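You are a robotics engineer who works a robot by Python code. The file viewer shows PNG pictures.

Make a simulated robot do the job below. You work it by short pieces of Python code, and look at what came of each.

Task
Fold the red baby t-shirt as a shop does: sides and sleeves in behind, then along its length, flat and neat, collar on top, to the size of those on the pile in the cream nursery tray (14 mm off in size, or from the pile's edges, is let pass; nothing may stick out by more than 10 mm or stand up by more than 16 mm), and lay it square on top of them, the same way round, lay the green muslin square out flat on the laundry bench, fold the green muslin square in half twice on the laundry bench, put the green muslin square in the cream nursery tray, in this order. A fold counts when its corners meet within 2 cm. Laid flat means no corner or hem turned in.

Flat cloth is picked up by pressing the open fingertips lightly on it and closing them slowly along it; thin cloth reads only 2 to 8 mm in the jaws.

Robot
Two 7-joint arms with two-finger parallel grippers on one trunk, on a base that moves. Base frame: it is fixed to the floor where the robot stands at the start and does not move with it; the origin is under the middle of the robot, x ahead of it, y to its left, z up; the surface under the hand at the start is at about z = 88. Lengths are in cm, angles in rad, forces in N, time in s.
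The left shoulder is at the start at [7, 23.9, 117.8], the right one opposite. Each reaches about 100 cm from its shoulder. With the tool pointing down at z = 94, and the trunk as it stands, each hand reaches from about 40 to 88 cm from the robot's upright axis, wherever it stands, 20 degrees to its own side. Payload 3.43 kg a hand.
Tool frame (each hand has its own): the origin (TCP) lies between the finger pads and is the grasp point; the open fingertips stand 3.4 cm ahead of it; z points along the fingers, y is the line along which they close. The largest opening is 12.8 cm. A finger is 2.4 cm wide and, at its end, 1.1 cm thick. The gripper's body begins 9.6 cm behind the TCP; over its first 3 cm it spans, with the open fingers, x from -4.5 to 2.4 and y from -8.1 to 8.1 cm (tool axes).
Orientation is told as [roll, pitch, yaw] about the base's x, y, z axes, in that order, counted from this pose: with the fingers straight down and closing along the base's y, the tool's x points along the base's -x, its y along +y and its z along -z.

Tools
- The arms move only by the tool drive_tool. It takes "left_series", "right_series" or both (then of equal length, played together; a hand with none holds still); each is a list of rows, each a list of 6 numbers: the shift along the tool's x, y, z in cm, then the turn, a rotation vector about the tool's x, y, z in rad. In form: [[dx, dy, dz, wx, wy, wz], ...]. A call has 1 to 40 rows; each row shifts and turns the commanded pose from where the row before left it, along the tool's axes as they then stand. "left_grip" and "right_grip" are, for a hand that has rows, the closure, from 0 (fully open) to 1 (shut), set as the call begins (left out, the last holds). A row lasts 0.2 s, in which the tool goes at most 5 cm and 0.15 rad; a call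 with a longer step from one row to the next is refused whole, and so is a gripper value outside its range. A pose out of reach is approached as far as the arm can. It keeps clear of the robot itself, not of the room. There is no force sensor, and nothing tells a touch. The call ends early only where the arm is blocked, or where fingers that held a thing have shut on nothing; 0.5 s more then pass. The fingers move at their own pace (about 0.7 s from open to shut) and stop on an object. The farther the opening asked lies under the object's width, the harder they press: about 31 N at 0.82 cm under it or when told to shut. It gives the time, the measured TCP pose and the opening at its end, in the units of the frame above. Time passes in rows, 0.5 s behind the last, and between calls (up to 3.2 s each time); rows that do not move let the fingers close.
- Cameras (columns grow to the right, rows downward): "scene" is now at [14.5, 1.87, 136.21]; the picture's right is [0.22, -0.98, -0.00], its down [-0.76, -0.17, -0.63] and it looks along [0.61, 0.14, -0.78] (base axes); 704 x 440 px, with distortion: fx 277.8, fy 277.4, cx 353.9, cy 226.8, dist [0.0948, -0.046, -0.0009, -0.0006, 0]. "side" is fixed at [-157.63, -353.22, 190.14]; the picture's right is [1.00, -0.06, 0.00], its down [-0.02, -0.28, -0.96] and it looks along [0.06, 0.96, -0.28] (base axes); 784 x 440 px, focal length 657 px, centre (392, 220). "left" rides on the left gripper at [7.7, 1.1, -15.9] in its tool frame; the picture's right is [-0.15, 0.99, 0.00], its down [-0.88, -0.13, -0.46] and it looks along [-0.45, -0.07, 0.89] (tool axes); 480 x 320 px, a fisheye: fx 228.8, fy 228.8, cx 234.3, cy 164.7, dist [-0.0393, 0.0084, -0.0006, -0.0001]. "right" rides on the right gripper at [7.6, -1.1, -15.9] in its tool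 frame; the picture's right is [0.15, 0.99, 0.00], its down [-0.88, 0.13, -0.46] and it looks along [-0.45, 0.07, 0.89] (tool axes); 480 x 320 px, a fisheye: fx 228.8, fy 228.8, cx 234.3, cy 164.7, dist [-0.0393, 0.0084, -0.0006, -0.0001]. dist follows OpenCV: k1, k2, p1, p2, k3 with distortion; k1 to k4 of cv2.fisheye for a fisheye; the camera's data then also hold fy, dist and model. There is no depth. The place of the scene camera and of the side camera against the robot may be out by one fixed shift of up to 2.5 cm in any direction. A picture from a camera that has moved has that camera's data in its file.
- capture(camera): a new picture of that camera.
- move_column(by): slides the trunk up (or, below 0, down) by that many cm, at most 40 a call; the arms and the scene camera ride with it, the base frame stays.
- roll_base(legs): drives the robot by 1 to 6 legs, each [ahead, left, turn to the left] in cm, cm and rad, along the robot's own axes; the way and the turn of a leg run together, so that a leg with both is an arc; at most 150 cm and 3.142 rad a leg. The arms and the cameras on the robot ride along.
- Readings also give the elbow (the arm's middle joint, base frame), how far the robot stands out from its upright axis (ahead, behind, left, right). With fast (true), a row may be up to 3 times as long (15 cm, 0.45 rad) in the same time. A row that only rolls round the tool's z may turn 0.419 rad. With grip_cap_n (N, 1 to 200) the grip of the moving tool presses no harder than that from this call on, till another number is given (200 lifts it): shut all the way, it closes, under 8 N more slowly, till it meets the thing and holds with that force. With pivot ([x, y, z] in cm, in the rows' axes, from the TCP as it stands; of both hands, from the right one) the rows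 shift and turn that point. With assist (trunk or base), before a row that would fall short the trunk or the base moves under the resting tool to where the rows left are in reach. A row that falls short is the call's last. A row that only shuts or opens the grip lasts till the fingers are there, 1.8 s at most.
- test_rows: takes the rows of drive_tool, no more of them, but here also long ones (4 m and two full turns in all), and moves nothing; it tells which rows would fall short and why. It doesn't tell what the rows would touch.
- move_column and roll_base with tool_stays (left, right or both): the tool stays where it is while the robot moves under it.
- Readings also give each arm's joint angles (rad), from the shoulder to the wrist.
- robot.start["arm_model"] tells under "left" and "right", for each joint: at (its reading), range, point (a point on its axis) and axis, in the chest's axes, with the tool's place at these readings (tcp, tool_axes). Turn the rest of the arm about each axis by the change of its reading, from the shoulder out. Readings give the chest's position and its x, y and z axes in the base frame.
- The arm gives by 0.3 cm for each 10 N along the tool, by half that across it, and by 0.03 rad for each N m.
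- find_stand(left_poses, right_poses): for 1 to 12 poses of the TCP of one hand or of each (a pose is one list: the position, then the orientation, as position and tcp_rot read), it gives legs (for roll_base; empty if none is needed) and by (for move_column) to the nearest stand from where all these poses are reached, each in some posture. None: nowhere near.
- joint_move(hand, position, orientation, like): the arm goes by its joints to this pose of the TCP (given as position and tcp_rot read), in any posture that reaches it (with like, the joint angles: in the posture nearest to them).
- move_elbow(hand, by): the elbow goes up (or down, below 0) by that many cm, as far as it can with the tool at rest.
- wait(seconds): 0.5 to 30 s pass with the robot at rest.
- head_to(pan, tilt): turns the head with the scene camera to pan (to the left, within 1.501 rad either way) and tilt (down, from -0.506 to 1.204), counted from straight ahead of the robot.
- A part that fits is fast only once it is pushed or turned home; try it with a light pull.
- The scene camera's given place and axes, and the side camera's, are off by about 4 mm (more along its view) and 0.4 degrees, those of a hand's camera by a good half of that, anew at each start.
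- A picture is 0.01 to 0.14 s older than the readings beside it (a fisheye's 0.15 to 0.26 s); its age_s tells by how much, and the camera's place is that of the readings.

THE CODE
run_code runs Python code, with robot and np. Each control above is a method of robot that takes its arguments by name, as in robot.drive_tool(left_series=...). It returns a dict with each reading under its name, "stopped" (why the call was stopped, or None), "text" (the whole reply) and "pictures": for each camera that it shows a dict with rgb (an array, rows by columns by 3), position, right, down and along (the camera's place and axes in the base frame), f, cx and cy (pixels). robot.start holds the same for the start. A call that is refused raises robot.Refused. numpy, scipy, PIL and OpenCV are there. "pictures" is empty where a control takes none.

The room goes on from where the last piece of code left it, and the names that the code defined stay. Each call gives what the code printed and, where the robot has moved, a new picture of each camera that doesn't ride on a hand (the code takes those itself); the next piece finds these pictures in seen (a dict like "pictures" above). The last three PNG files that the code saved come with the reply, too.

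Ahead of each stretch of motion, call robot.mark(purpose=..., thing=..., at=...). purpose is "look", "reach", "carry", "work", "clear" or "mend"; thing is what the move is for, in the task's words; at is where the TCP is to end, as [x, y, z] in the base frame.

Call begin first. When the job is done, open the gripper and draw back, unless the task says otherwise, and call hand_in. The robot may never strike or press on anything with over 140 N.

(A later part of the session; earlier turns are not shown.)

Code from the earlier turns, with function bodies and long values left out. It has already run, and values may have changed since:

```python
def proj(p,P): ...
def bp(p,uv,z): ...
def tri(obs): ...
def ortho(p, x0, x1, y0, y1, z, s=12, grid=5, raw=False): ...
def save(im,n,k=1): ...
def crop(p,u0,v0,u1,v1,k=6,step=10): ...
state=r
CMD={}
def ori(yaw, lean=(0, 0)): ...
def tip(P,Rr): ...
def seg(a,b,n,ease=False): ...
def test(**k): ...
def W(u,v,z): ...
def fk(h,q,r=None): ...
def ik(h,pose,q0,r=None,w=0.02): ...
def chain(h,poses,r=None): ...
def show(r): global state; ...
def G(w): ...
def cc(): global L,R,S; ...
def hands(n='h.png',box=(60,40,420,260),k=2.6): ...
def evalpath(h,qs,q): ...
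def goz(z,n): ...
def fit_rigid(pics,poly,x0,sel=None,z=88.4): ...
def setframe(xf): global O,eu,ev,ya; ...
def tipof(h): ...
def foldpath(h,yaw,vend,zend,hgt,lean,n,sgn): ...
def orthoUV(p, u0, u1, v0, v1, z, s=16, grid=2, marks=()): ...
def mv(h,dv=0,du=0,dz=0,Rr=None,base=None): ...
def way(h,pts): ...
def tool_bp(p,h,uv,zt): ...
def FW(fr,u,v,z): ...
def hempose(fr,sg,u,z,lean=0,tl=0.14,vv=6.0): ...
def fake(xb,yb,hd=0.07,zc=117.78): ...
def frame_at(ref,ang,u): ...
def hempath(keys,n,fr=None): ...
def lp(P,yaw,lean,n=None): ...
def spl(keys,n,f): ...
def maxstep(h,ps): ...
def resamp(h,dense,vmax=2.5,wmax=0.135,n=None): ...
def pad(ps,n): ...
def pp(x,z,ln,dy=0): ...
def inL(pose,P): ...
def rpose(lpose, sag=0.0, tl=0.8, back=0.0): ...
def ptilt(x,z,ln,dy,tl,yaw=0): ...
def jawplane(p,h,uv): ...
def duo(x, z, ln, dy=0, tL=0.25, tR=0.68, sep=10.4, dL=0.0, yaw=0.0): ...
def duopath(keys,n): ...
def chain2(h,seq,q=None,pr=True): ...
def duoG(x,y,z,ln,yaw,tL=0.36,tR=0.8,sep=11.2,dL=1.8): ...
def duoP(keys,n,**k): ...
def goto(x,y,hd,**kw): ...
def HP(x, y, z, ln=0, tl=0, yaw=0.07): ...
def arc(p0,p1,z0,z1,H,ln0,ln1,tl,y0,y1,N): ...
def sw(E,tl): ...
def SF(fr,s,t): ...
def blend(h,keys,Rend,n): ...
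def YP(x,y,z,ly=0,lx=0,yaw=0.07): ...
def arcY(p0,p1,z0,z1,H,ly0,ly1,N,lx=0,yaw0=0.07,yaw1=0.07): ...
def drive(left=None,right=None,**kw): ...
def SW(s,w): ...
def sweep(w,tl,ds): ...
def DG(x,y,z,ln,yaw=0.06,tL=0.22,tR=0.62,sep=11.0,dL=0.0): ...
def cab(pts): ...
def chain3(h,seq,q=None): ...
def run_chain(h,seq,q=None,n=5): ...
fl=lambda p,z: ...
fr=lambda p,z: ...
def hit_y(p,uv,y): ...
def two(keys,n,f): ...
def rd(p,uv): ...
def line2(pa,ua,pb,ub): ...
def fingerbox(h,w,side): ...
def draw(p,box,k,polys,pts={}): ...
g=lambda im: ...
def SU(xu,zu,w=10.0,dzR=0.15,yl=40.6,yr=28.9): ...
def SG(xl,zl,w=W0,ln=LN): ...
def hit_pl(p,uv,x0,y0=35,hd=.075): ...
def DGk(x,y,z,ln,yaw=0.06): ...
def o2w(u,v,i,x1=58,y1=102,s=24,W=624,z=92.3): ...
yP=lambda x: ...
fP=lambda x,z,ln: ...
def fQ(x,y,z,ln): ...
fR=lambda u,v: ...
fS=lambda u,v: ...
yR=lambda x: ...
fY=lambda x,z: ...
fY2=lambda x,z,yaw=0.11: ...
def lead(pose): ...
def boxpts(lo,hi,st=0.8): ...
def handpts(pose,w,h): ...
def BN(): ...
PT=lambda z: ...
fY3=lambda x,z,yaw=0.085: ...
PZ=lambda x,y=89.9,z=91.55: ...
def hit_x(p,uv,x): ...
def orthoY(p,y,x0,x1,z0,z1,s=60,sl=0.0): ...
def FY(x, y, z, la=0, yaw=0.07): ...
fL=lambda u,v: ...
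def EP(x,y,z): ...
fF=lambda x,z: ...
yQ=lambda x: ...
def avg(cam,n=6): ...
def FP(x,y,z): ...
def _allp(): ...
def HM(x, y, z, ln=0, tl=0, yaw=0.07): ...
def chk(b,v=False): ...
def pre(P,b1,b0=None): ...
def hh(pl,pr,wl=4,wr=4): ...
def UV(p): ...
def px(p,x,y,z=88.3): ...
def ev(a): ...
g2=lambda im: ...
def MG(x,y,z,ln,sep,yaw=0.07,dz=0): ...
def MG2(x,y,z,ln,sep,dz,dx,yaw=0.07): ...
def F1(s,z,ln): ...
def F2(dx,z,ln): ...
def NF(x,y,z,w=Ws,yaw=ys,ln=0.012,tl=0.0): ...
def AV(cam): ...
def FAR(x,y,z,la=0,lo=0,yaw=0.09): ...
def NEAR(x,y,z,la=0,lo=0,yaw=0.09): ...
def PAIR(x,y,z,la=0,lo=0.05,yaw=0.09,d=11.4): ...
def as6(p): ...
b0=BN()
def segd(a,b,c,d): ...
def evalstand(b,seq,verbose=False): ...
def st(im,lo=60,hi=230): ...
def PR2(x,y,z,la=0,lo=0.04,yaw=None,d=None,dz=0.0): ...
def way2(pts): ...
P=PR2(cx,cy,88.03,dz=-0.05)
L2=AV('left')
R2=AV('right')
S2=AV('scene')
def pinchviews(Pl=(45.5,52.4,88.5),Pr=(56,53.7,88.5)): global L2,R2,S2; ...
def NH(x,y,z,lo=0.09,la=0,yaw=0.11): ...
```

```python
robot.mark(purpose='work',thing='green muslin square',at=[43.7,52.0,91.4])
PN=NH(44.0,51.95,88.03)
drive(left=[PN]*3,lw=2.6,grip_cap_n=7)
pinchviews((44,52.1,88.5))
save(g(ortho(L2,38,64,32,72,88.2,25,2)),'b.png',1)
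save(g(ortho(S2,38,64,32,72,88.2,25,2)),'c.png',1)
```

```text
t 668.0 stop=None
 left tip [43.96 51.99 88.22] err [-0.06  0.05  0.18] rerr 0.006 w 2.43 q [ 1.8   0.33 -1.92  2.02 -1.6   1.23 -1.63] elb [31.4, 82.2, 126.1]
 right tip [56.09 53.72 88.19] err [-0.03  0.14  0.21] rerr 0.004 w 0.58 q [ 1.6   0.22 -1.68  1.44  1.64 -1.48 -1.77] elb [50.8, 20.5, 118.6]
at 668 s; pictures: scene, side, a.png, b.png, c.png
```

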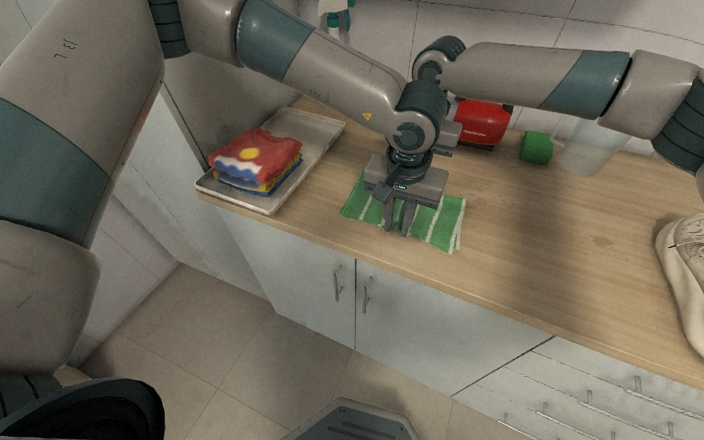

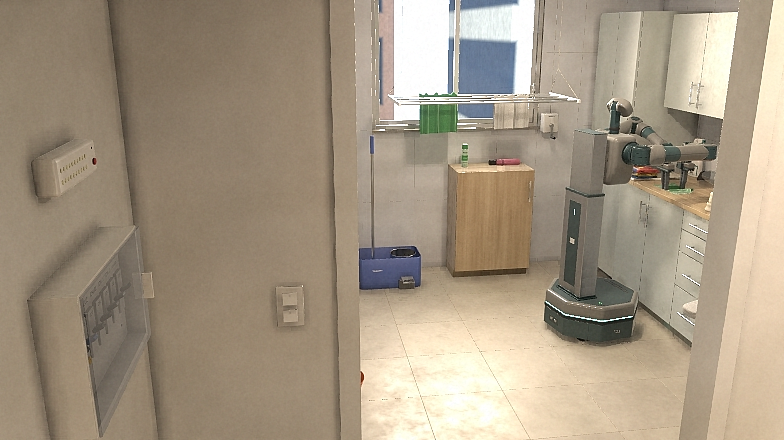

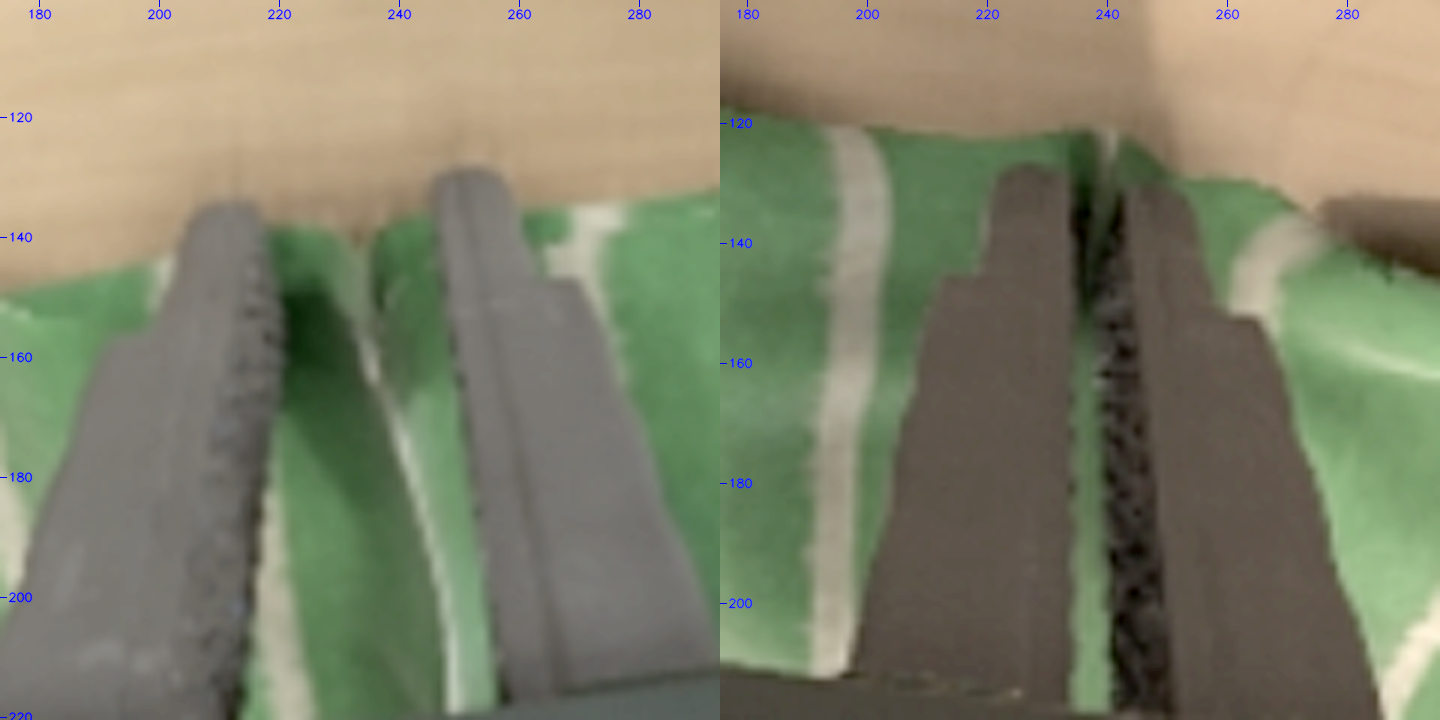

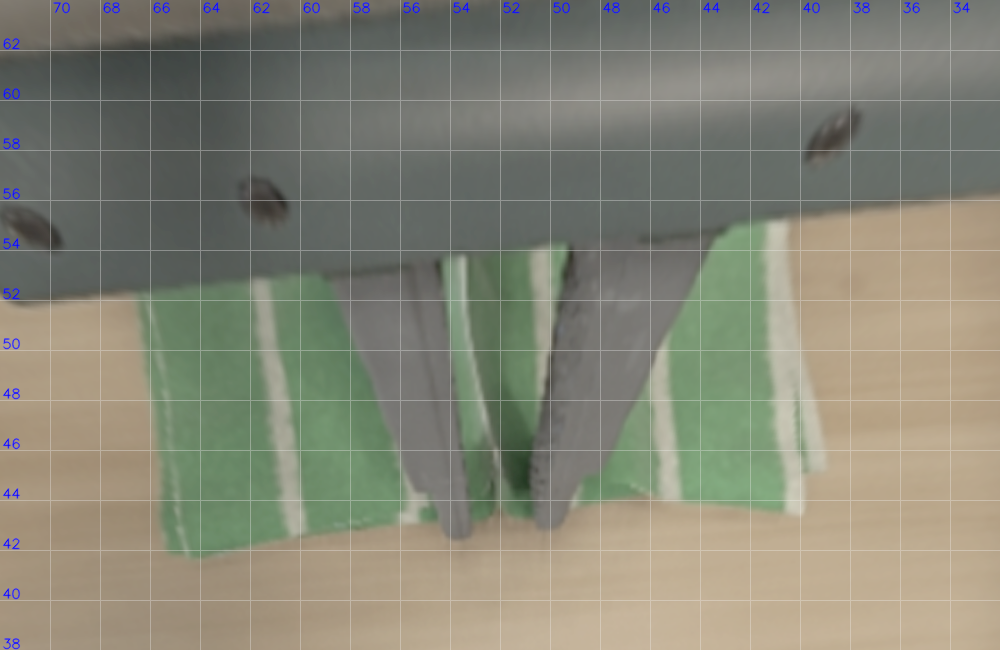

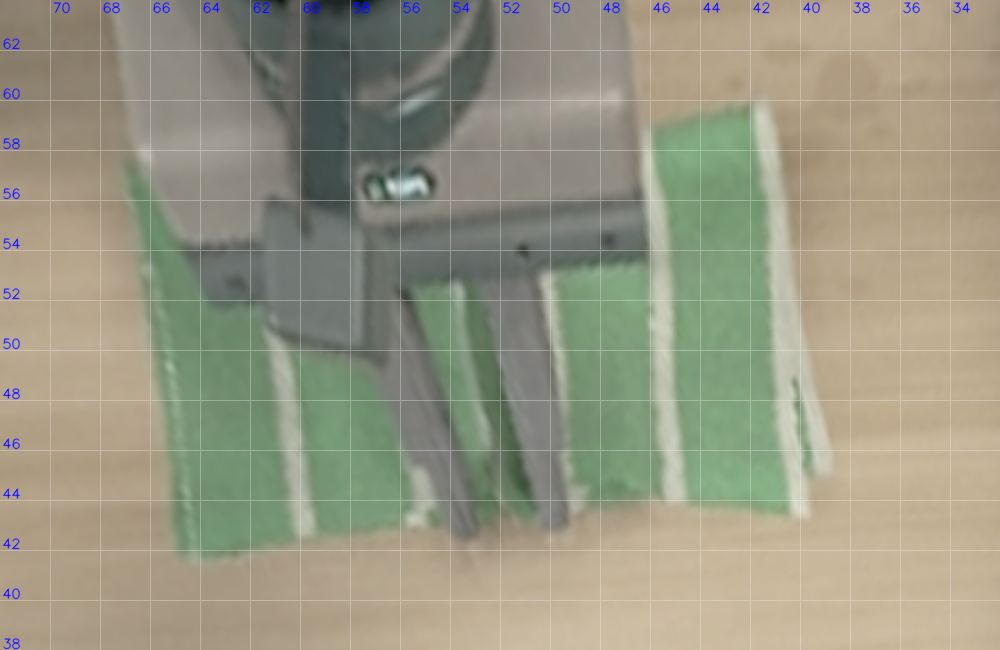

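```python
drive(left=[PN]*4,lw=0,grip_cap_n=7)
print(state['left_gripper_width'],state['right_gripper_width'])
pinchviews((44,52.1,88.5))
save(g(ortho(L2,38,64,32,72,88.2,25,2)),'b.png',1)
save(g(ortho(R2,38,64,32,72,88.2,25,2)),'c.png',1)
```

```text
t 670.4 stop=None
 left tip [43.95 52.02 88.22] err [-0.07  0.06  0.18] rerr 0.004 w 0.32 q [ 1.8   0.32 -1.92  2.02 -1.59  1.23 -1.63] elb [31.5, 82.2, 126.2]
 right tip [56.09 53.72 88.19] err [-0.03  0.14  0.21] rerr 0.004 w 0.58 q [ 1.6   0.22 -1.68  1.44  1.64 -1.48 -1.77] elb [50.8, 20.5, 118.6]
0.32 0.58
at 670 s; pictures: scene, side, a.png, b.png, c.png
```

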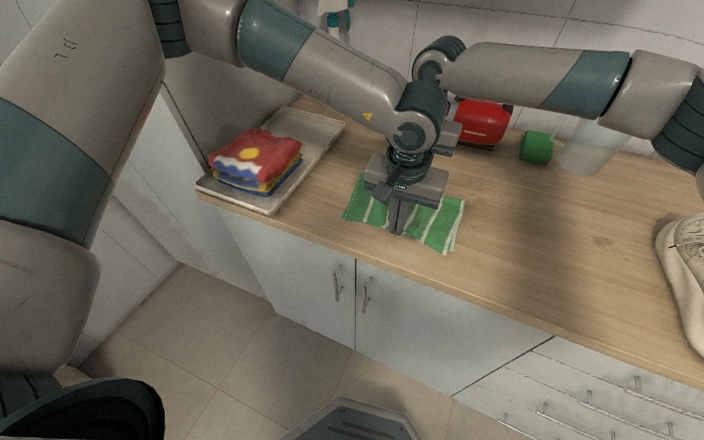

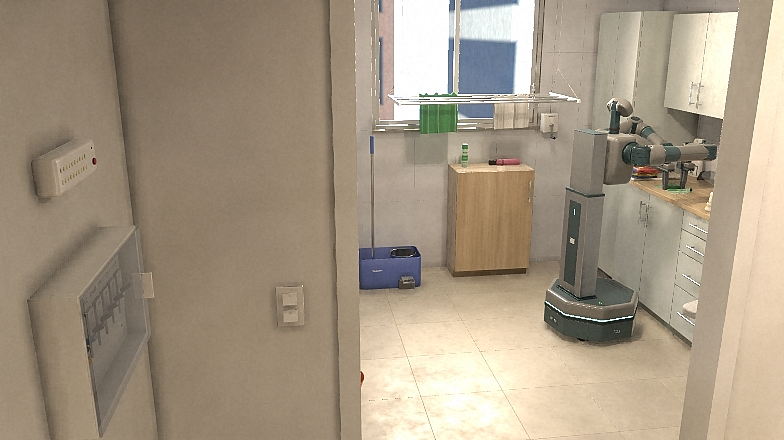

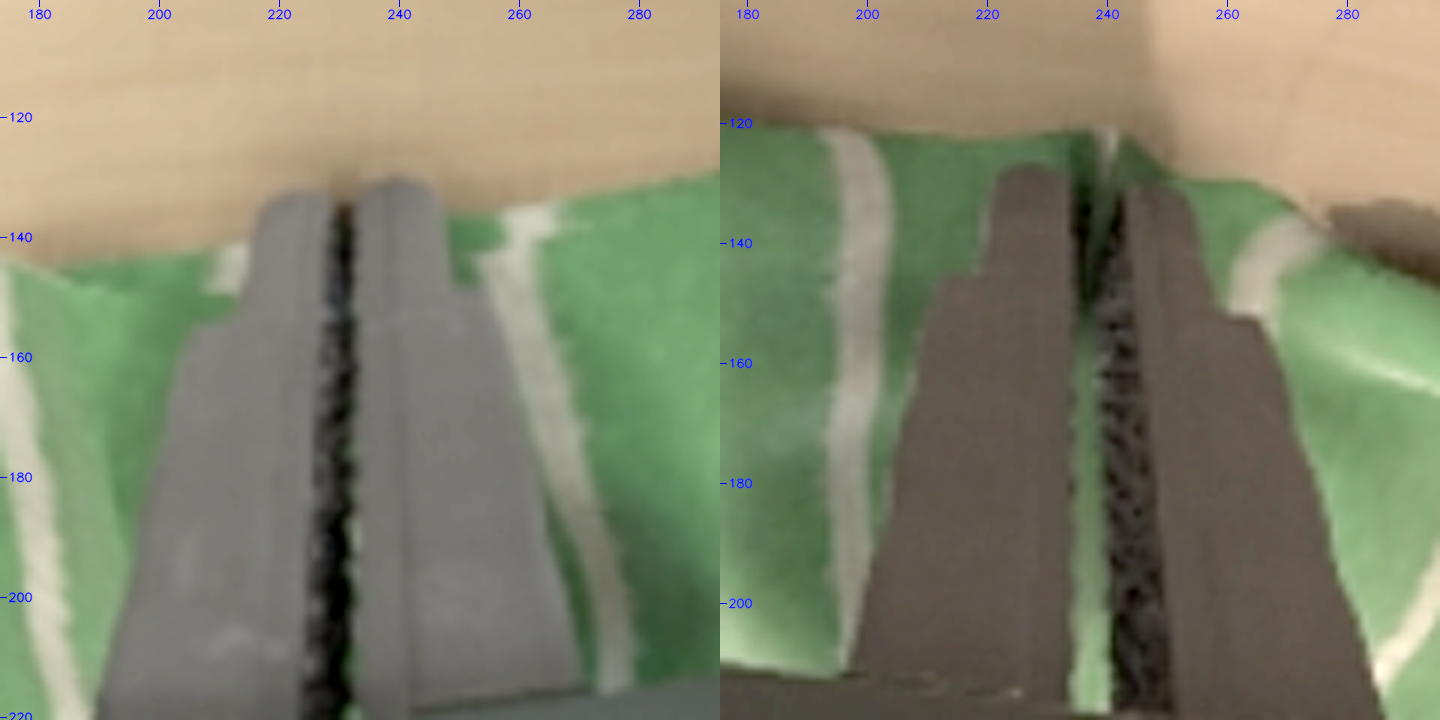

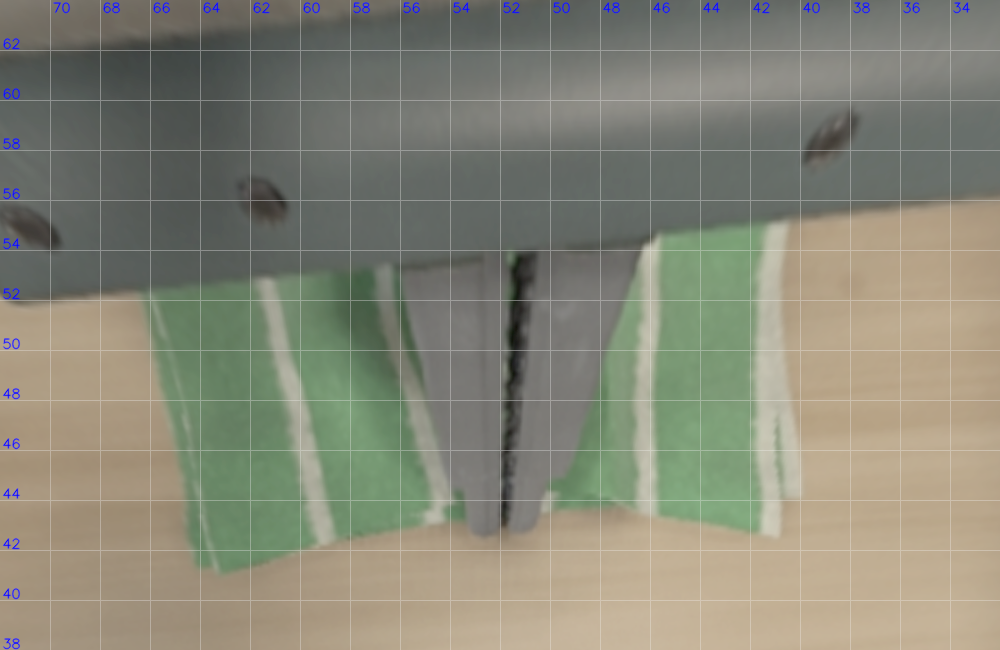

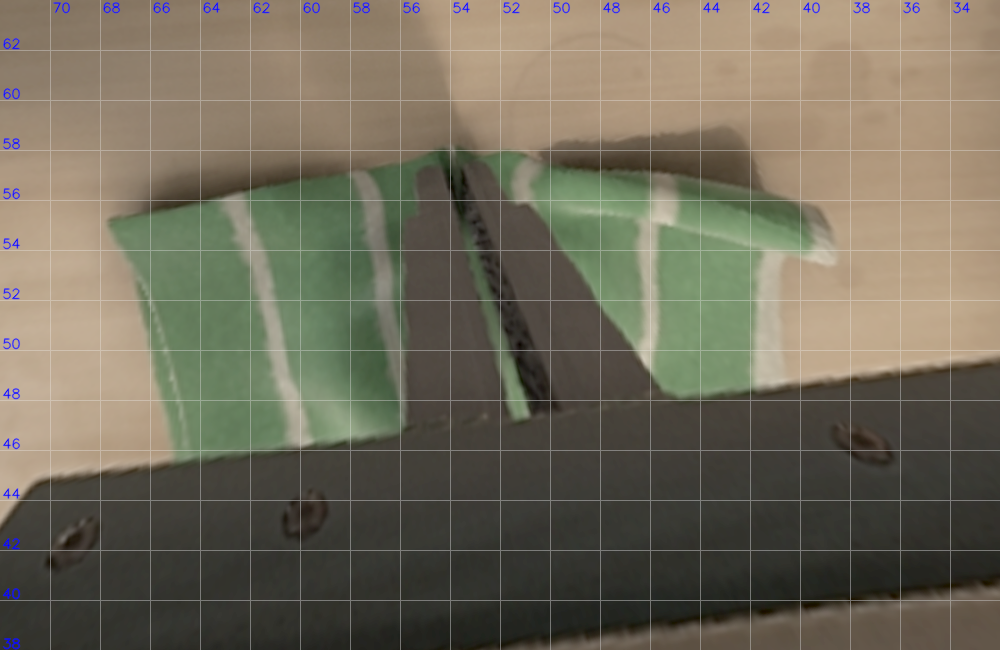

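```python
def PF(x,y,z,la=0,yaw=0.133,d=12.2,lon=0.09,lof=0.04,dz=0):
    e=np.array([np.cos(yaw),np.sin(yaw)]); c=np.array([x,y]); a=c+e*d/2; b=c-e*d/2
    return NEAR(b[0],b[1],z,la,lon,yaw-0.02),FAR(a[0],a[1],z+dz,la,lof,yaw-0.013)
print(PF(50.05,52.77,88.03)[0][0],CMD['left'][0],PF(50.05,52.77,88.03)[1][0],CMD['right'][0])
robot.mark(purpose='work',thing='green muslin square',at=[50.05,52.8,96.4])
drive(**way2([(PF(50.05,52.77,89),2),(PF(50.05,52.77,93),5)]),lw=0,rw=0,grip_cap_n=12)
L2=AV('left'); R2=AV('right'); S2=AV('scene')
save(g(L2['rgb']),'a.png',2); save(g(R2['rgb']),'b.png',2)
save(g(crop(S2,320,160,490,270,7,20)),'c.png',1)
```

```text
[43.7   51.927 91.416] [43.696 51.916 91.416] [56.231 53.595 91.427] [56.246 53.593 91.377]
t 672.4 stop=None
 left tip [43.95 52.05 92.95] err [-0.06  0.09 -0.05] rerr 0.004 w 0.29 q [ 1.86  0.34 -1.86  2.03 -1.5   1.28 -1.66] elb [30.6, 82.5, 129.0]
 right tip [56.1  53.69 93.01] err [0.01 0.1  0.01] rerr 0.003 w 0.20 q [ 1.66  0.22 -1.65  1.44  1.7  -1.53 -1.78] elb [50.7, 20.3, 121.6]
at 672 s; pictures: scene, side, a.png, b.png, c.png
```

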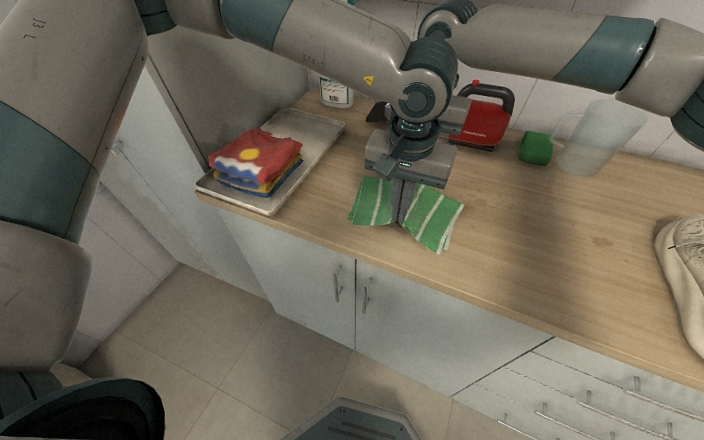

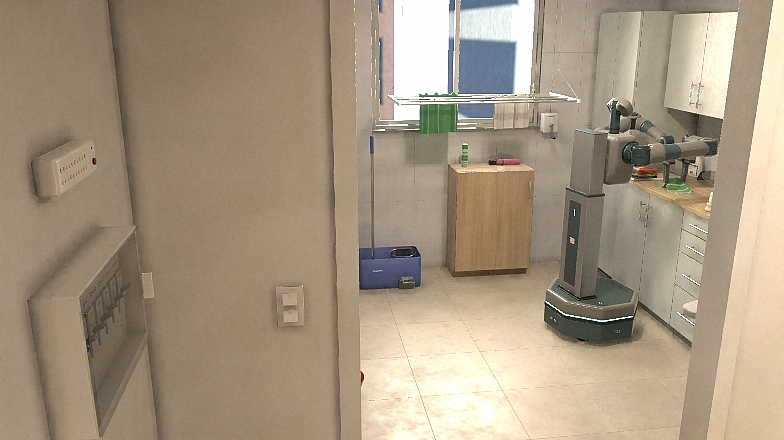

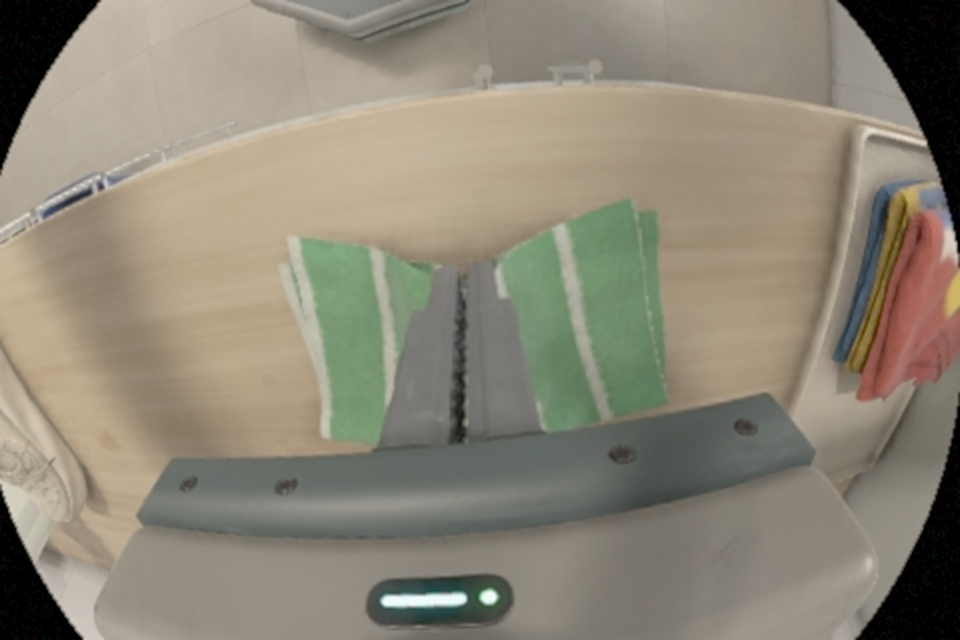

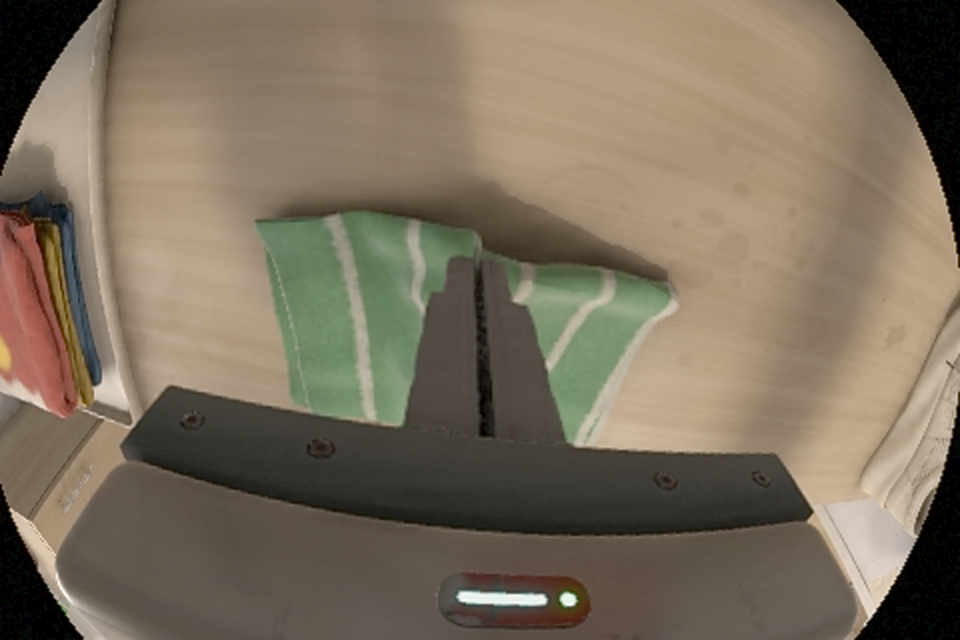

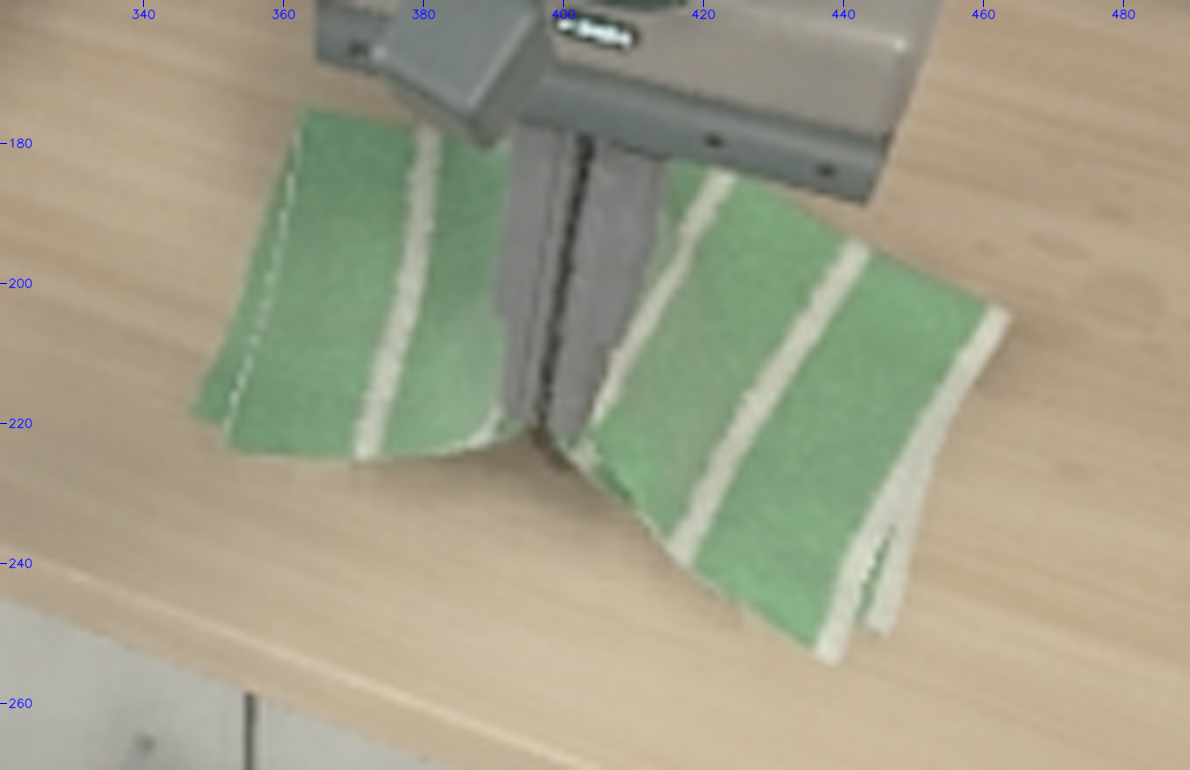

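```python
robot.mark(purpose='work',thing='green muslin square',at=[50.6,53.2,106.4])
drive(**way2([(PF(50.3,52.9,98),5),(PF(50.6,53.2,103),5)]))
L2=AV('left'); R2=AV('right'); S2=AV('scene')
save(g(L2['rgb']),'a.png',2); save(g(R2['rgb']),'b.png',2)
save(g(crop(S2,320,140,490,270,7,20)),'c.png',1)
```

```text
t 674.9 stop=None
 left tip [ 44.49  52.45 102.9 ] err [-0.07  0.06 -0.1 ] rerr 0.004 w 0.29 q [ 2.    0.36 -1.75  1.96 -1.31  1.39 -1.76] elb [28.2, 82.8, 134.5]
 right tip [ 56.65  54.11 102.93] err [ 0.01  0.09 -0.07] rerr 0.003 w 0.20 q [ 1.78  0.19 -1.58  1.35  1.8  -1.65 -1.82] elb [49.8, 21.1, 127.0]
at 676 s; pictures: scene, side, a.png, b.png, c.png
```

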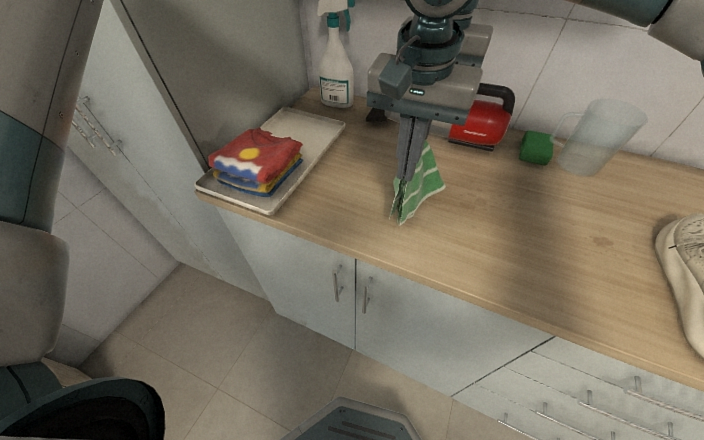

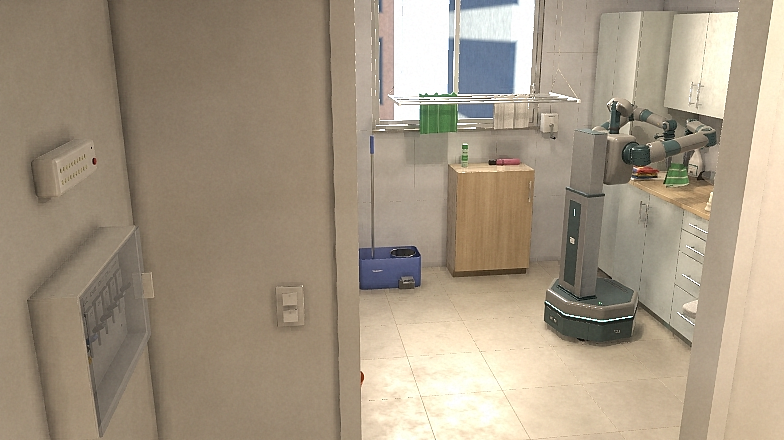

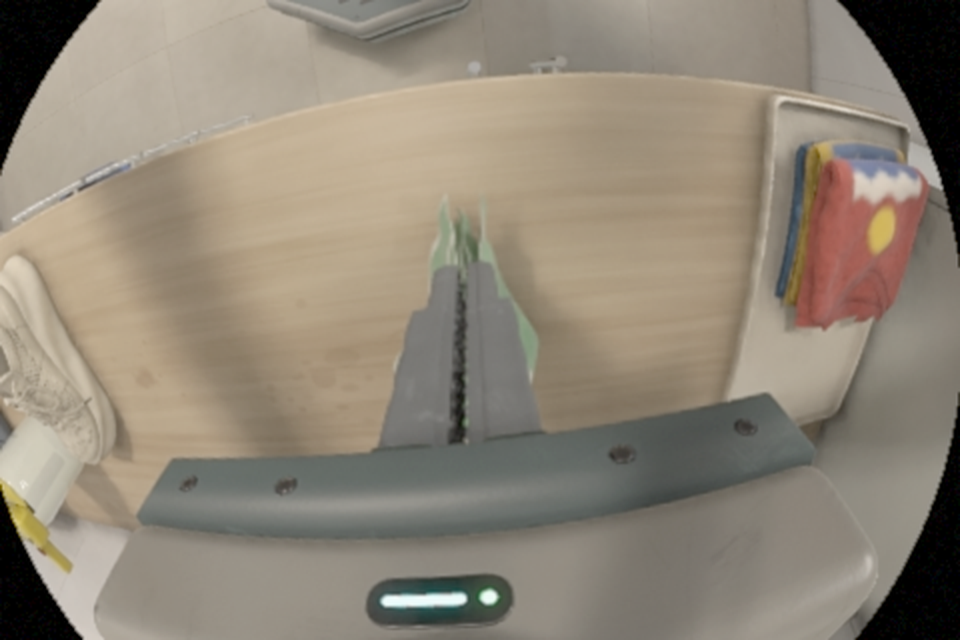

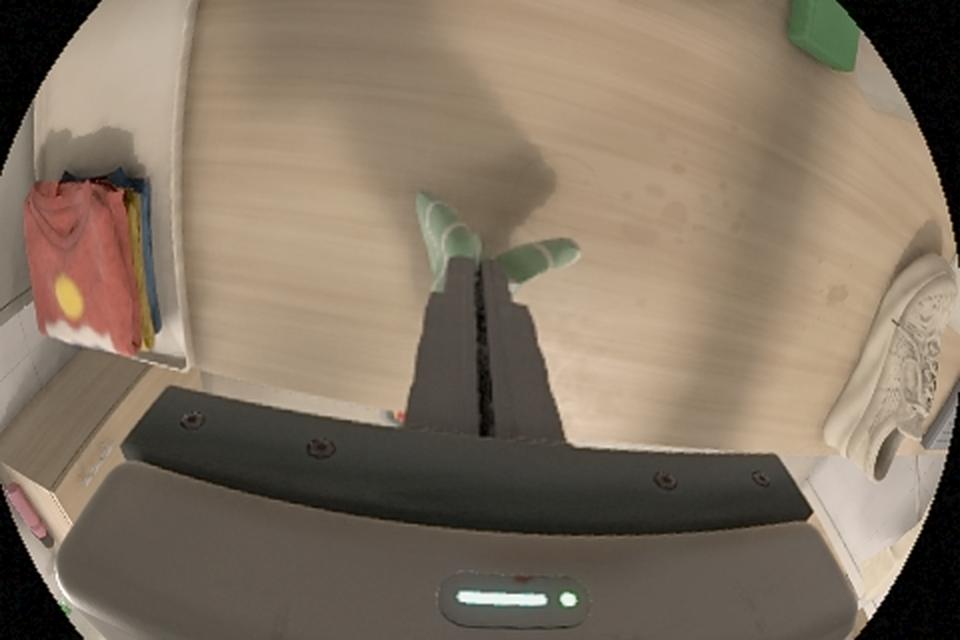

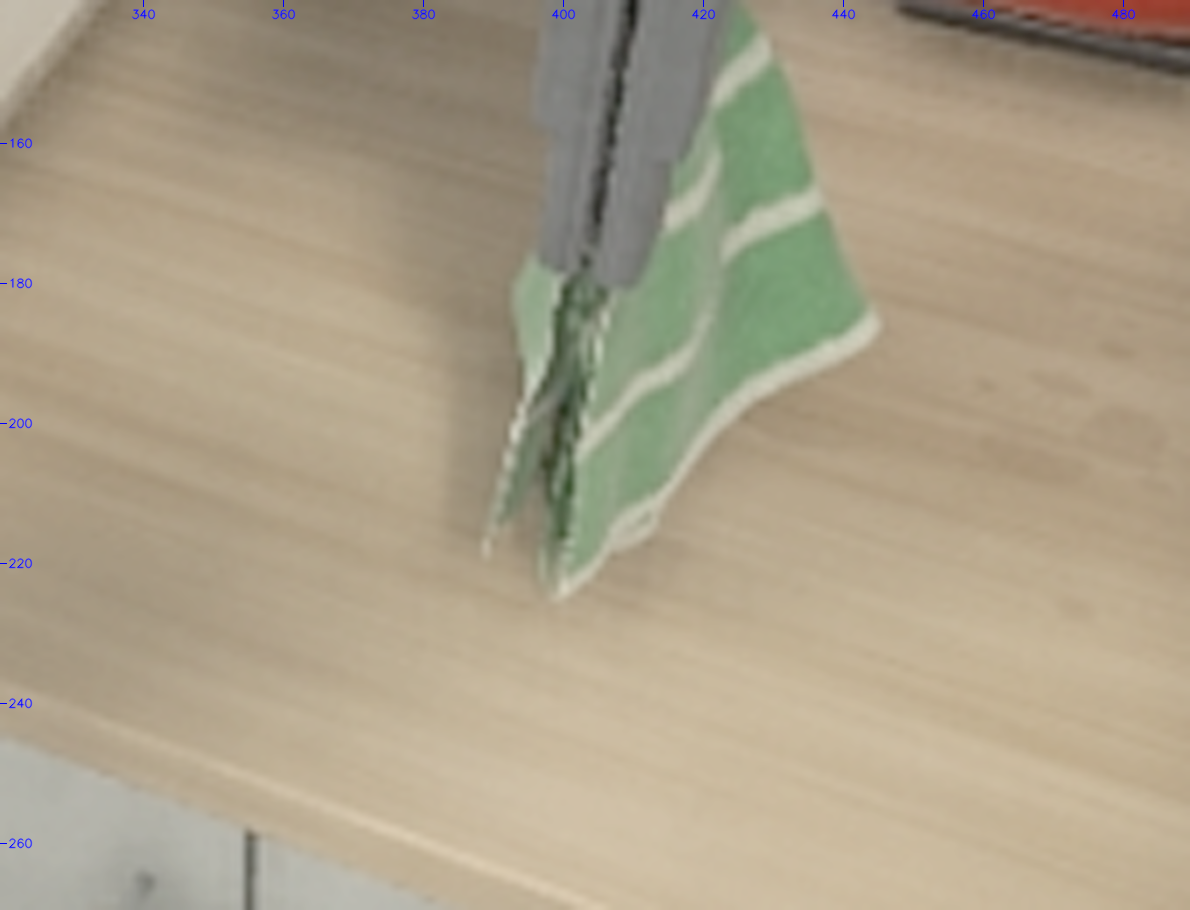

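```python
save(st(g(crop(R2,195,85,305,165,10,10)),20,210),'a.png',1)
save(st(g(crop(L2,185,85,285,205,8,10)),40,220),'b.png',1)
SDa=avg('side'); SD=robot.capture(camera='side')['pictures']['side']; SD=dict(SD); SD['rgb']=SDa
save(crop(SD,655,150,700,195,20,5),'c.png',1)
print(tri([(S2,(445,186)),(R2,(290,125))]))
print(tri([(S2,(399,225)),(L2,(222.5,97))]))
print(tri([(S2,(389,219)),(L2,(241.5,99))]))
print(tri([(R2,(211,96)),(L2,(268,172))]))
```

```text
(array([56.87, 46.37, 92.45]), [array([-0.6,  0. ]), array([0.8, 0.1])])
(array([43.27, 51.13, 90.74]), [array([-0.1,  0. ]), array([-0.2,  0.1])])
(array([43.69, 53.65, 90.78]), [array([-0.6, -0. ]), array([-0.8,  0.4])])
(array([57.  , 58.11, 89.29]), [array([-0.,  0.]), array([-0.,  0.])])
at 676 s; pictures: a.png, b.png, c.png
```

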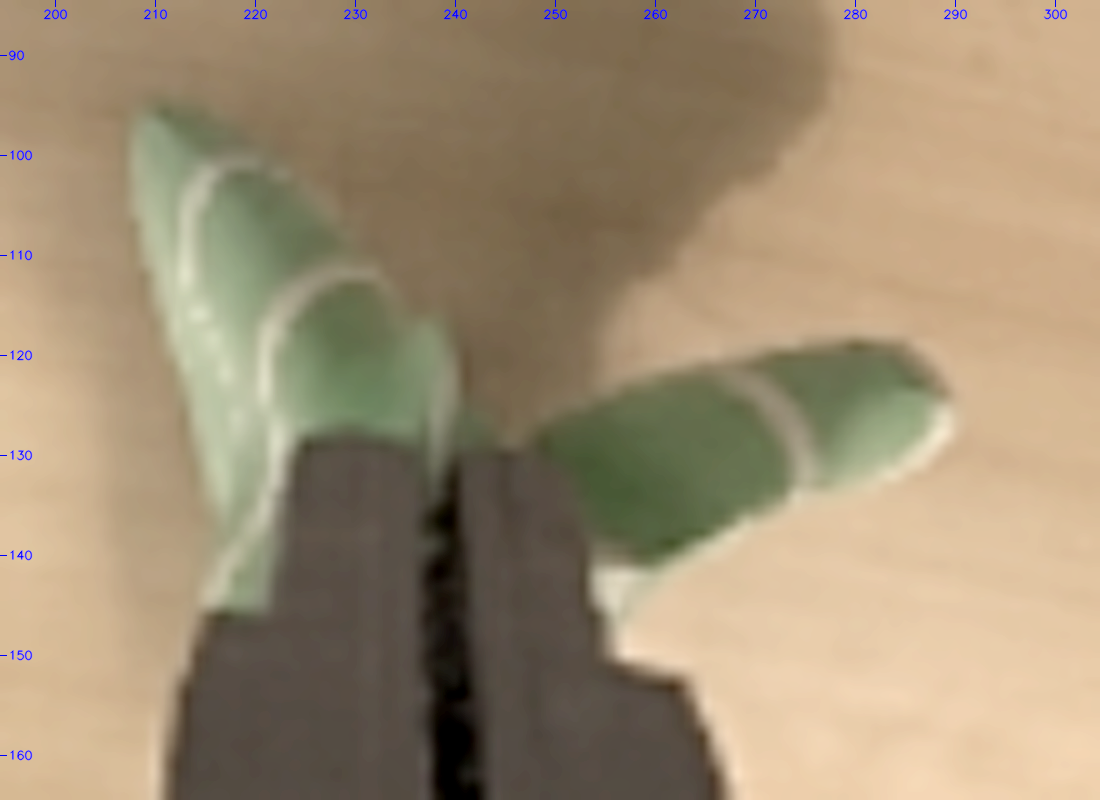

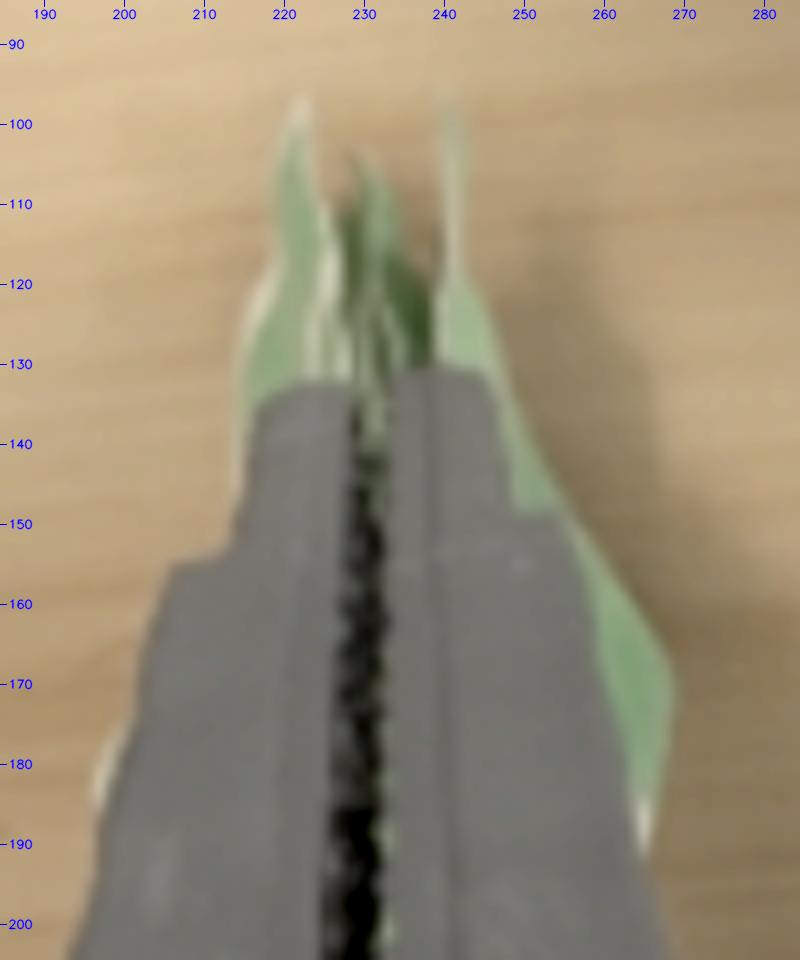

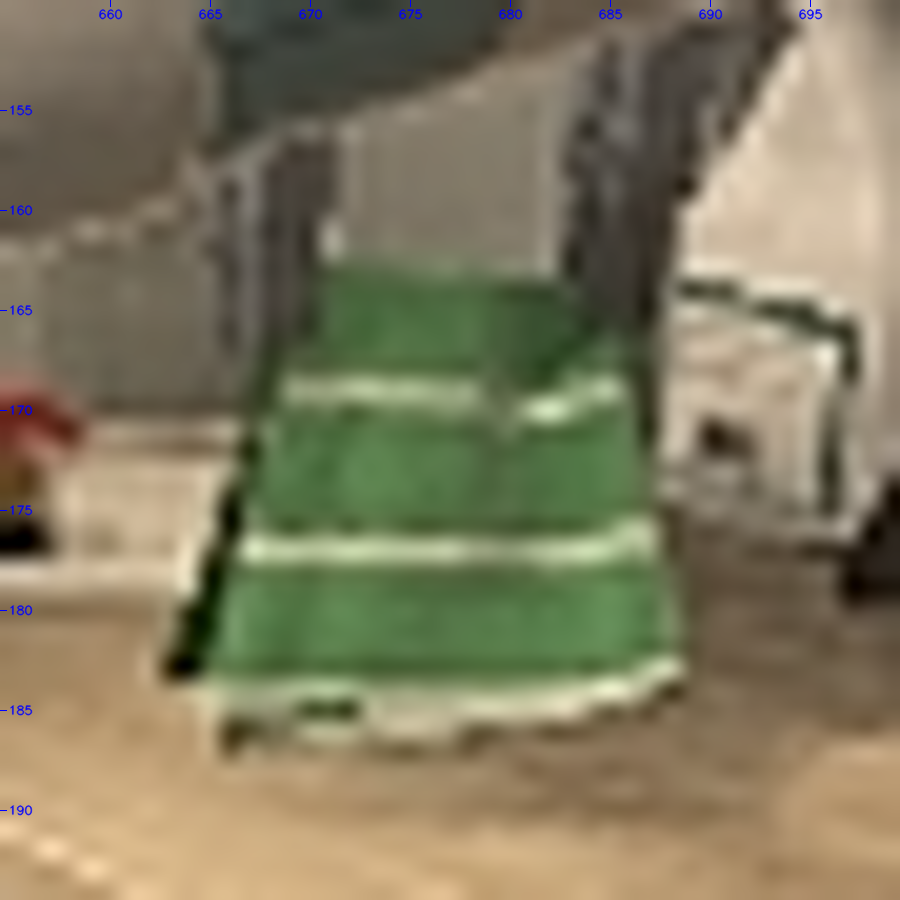

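```python
for nm,uv in [('vac base L',(450,143)),('vac base R',(494,150)),('bottle base front',(335,108)),('bottle L',(321,101)),('bottle R',(353,103)),('tray far right',(345,124)),('tray far left',(284,108))]:
    print(nm,np.ravel(bp(S2,uv,88.0 if 'tray' not in nm else 89.6)).round(1))
def PFk(k): return PF(k[0],k[1],k[2],la=k[3],yaw=k[4])
def path2(keys,n):
    from scipy.interpolate import PchipInterpolator
    K=np.array(keys,float); s=np.r_[0,np.cumsum(np.linalg.norm(np.diff(K[:,:3],axis=0),axis=1))]
    f=PchipInterpolator(s,K); t=np.linspace(0,1,n+1)[1:]; t=0.5*(t+ (3*t**2-2*t**3))
    Ps=[PFk(f(x*s[-1])) for x in t]
    return dict(left=[p[0] for p in Ps],right=[p[1] for p in Ps])
k1=[(50.6,53.2,103,0,0.133),(54,44,103.2,-0.3,0.08),(59.5,35.5,103.2,-0.45,0.02)]
k2=[k1[-1],(59.45,38,101.3,-0.45,0.02),(59.4,41,99.9,-0.45,0.02),(59.3,44,97.9,-0.4,0.02),(59.25,47,95.2,-0.35,0.02),(59.2,50,92.2,-0.3,0.02),(59.15,53.5,89.4,-0.25,0.02)]
A=path2(k1,12); B=path2(k2,16)
test(left=A['left']+B['left'],right=A['right']+B['right'])
oL=run_chain('left',[(p,b0) for p in A['left']+B['left']],n=2); oR=run_chain('right',[(p,b0) for p in A['right']+B['right']],n=2)
for i in list(range(0,28,3)):
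    hpR=handpts((A['right']+B['right'])[i],0.3,'right')
    print(i,oL[i][0].round(2),round(float(cab(oL[i][2])),1),oR[i][0].round(2),oR[i][2][3].round(0),oR[i][2][5].round(1),'maxx',hpR[:,0].max().round(1),hpR[hpR[:,0]>75][:,2].min().round(1) if (hpR[:,0]>75).any() else None)
```

```text
vac base L [79.4 50.8 88. ]
vac base R [81.7 39.6 88. ]
bottle base front [80.  88.6 88. ]
bottle L [81.4 94.8 88. ]
bottle R [85.4 85.  88. ]
tray far right [71.5 80.  89.6]
tray far left [ 69.7 100.5  89.6]
every row is in reach
0 [ 1.98  0.36 -1.74  1.93 -1.3   1.37 -1.79] 16.7 [ 1.79  0.19 -1.6   1.33  1.8  -1.69 -1.83] [ 50.  21. 127.] [ 57.9  54.1 130. ] maxx 67.8 None
3 [ 1.91  0.35 -1.68  1.89 -1.3   1.26 -1.82] 16.5 [ 1.81  0.19 -1.66  1.3   1.8  -1.8  -1.86] [ 49.  21. 128.] [ 59.1  53.7 129.6] maxx 69.1 None
6 [ 1.84  0.3  -1.64  1.8  -1.29  1.18 -1.89] 18.1 [ 1.83  0.22 -1.73  1.26  1.77 -1.89 -1.91] [ 50.  20. 128.] [ 61.6  51.6 128.6] maxx 71.6 None
9 [ 1.79  0.22 -1.6   1.67 -1.27  1.14 -1.98] 21.0 [ 1.83  0.25 -1.78  1.21  1.73 -1.94 -1.99] [ 50.  19. 128.] [ 64.9  48.9 127.7] maxx 74.8 None
12 [ 1.76  0.19 -1.6   1.61 -1.26  1.13 -2.03] 22.2 [ 1.82  0.25 -1.8   1.16  1.71 -1.94 -2.03] [ 50.  19. 128.] [ 66.5  48.  126.9] maxx 76.4 117.5
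15 [ 1.73  0.26 -1.61  1.65 -1.28  1.12 -2.06] 19.5 [ 1.79  0.18 -1.81  1.08  1.7  -1.92 -2.03] [ 50.  22. 126.] [ 66.5  51.2 124.9] maxx 76.4 115.5
18 [ 1.72  0.32 -1.65  1.68 -1.31  1.13 -2.1 ] 16.9 [ 1.74  0.1  -1.8   0.98  1.69 -1.88 -2.03] [ 49.  25. 125.] [ 66.4  54.5 122.9] maxx 76.3 113.4
21 [ 1.7   0.37 -1.7   1.7  -1.36  1.14 -2.13] 15.3 [ 1.69  0.04 -1.79  0.9   1.68 -1.8  -2.04] [ 49.  28. 122.] [ 66.3  56.7 120. ] maxx 76.2 110.5
24 [ 1.67  0.4  -1.74  1.71 -1.41  1.14 -2.15] 14.1 [ 1.64 -0.02 -1.78  0.82  1.67 -1.74 -2.05] [ 48.  30. 120.] [ 66.3  58.7 117.2] maxx 76.2 107.7
27 [ 1.66  0.43 -1.77  1.71 -1.44  1.14 -2.17] 13.3 [ 1.6  -0.08 -1.77  0.73  1.66 -1.7  -2.08] [ 47.  32. 119.] [ 66.3  60.3 115.5] maxx 76.1 106.1
at 676 s; pictures: scene, side
```

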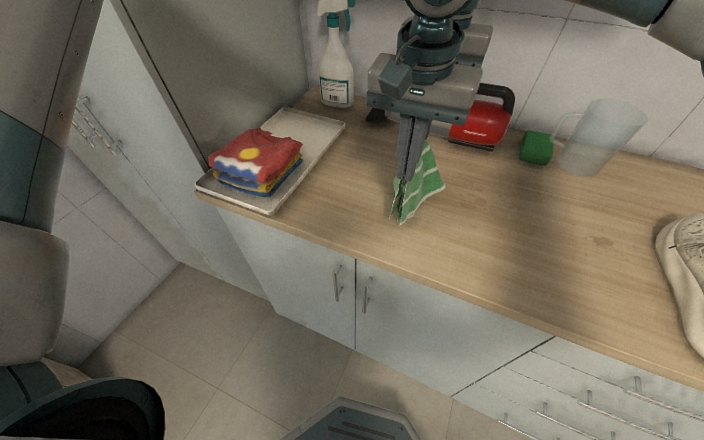

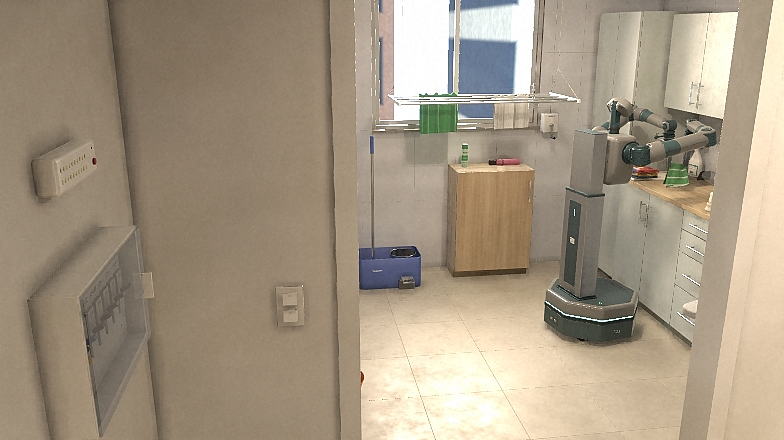

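```python
k1=[(50.6,53.2,103,0,0.133),(54,44.5,103.6,-0.28,0.08),(59.3,35.5,103.3,-0.4,0.02)]
robot.mark(purpose='work',thing='green muslin square',at=[59.3,36.8,106.4])
drive(**path2(k1,13))
L2=AV('left'); R2=AV('right'); S2=AV('scene')
save(g(L2['rgb']),'a.png',2); save(g(R2['rgb']),'b.png',2)
save(g(crop(S2,430,130,560,250,8,20)),'c.png',1)
```

```text
t 679.5 stop=None
 left tip [ 53.17  35.38 103.24] err [-0.03 -0.   -0.06] rerr 0.003 w 0.29 q [ 1.81  0.16 -1.61  1.62 -1.27  1.16 -1.98] elb [34.3, 75.6, 127.9]
 right tip [ 65.39  35.64 103.24] err [-0.01  0.   -0.05] rerr 0.006 w 0.20 q [ 1.95  0.28 -1.98  1.24  1.88 -1.79 -2.02] elb [48.7, 16.9, 132.2]
at 688 s; pictures: scene, side, a.png, b.png, c.png
```

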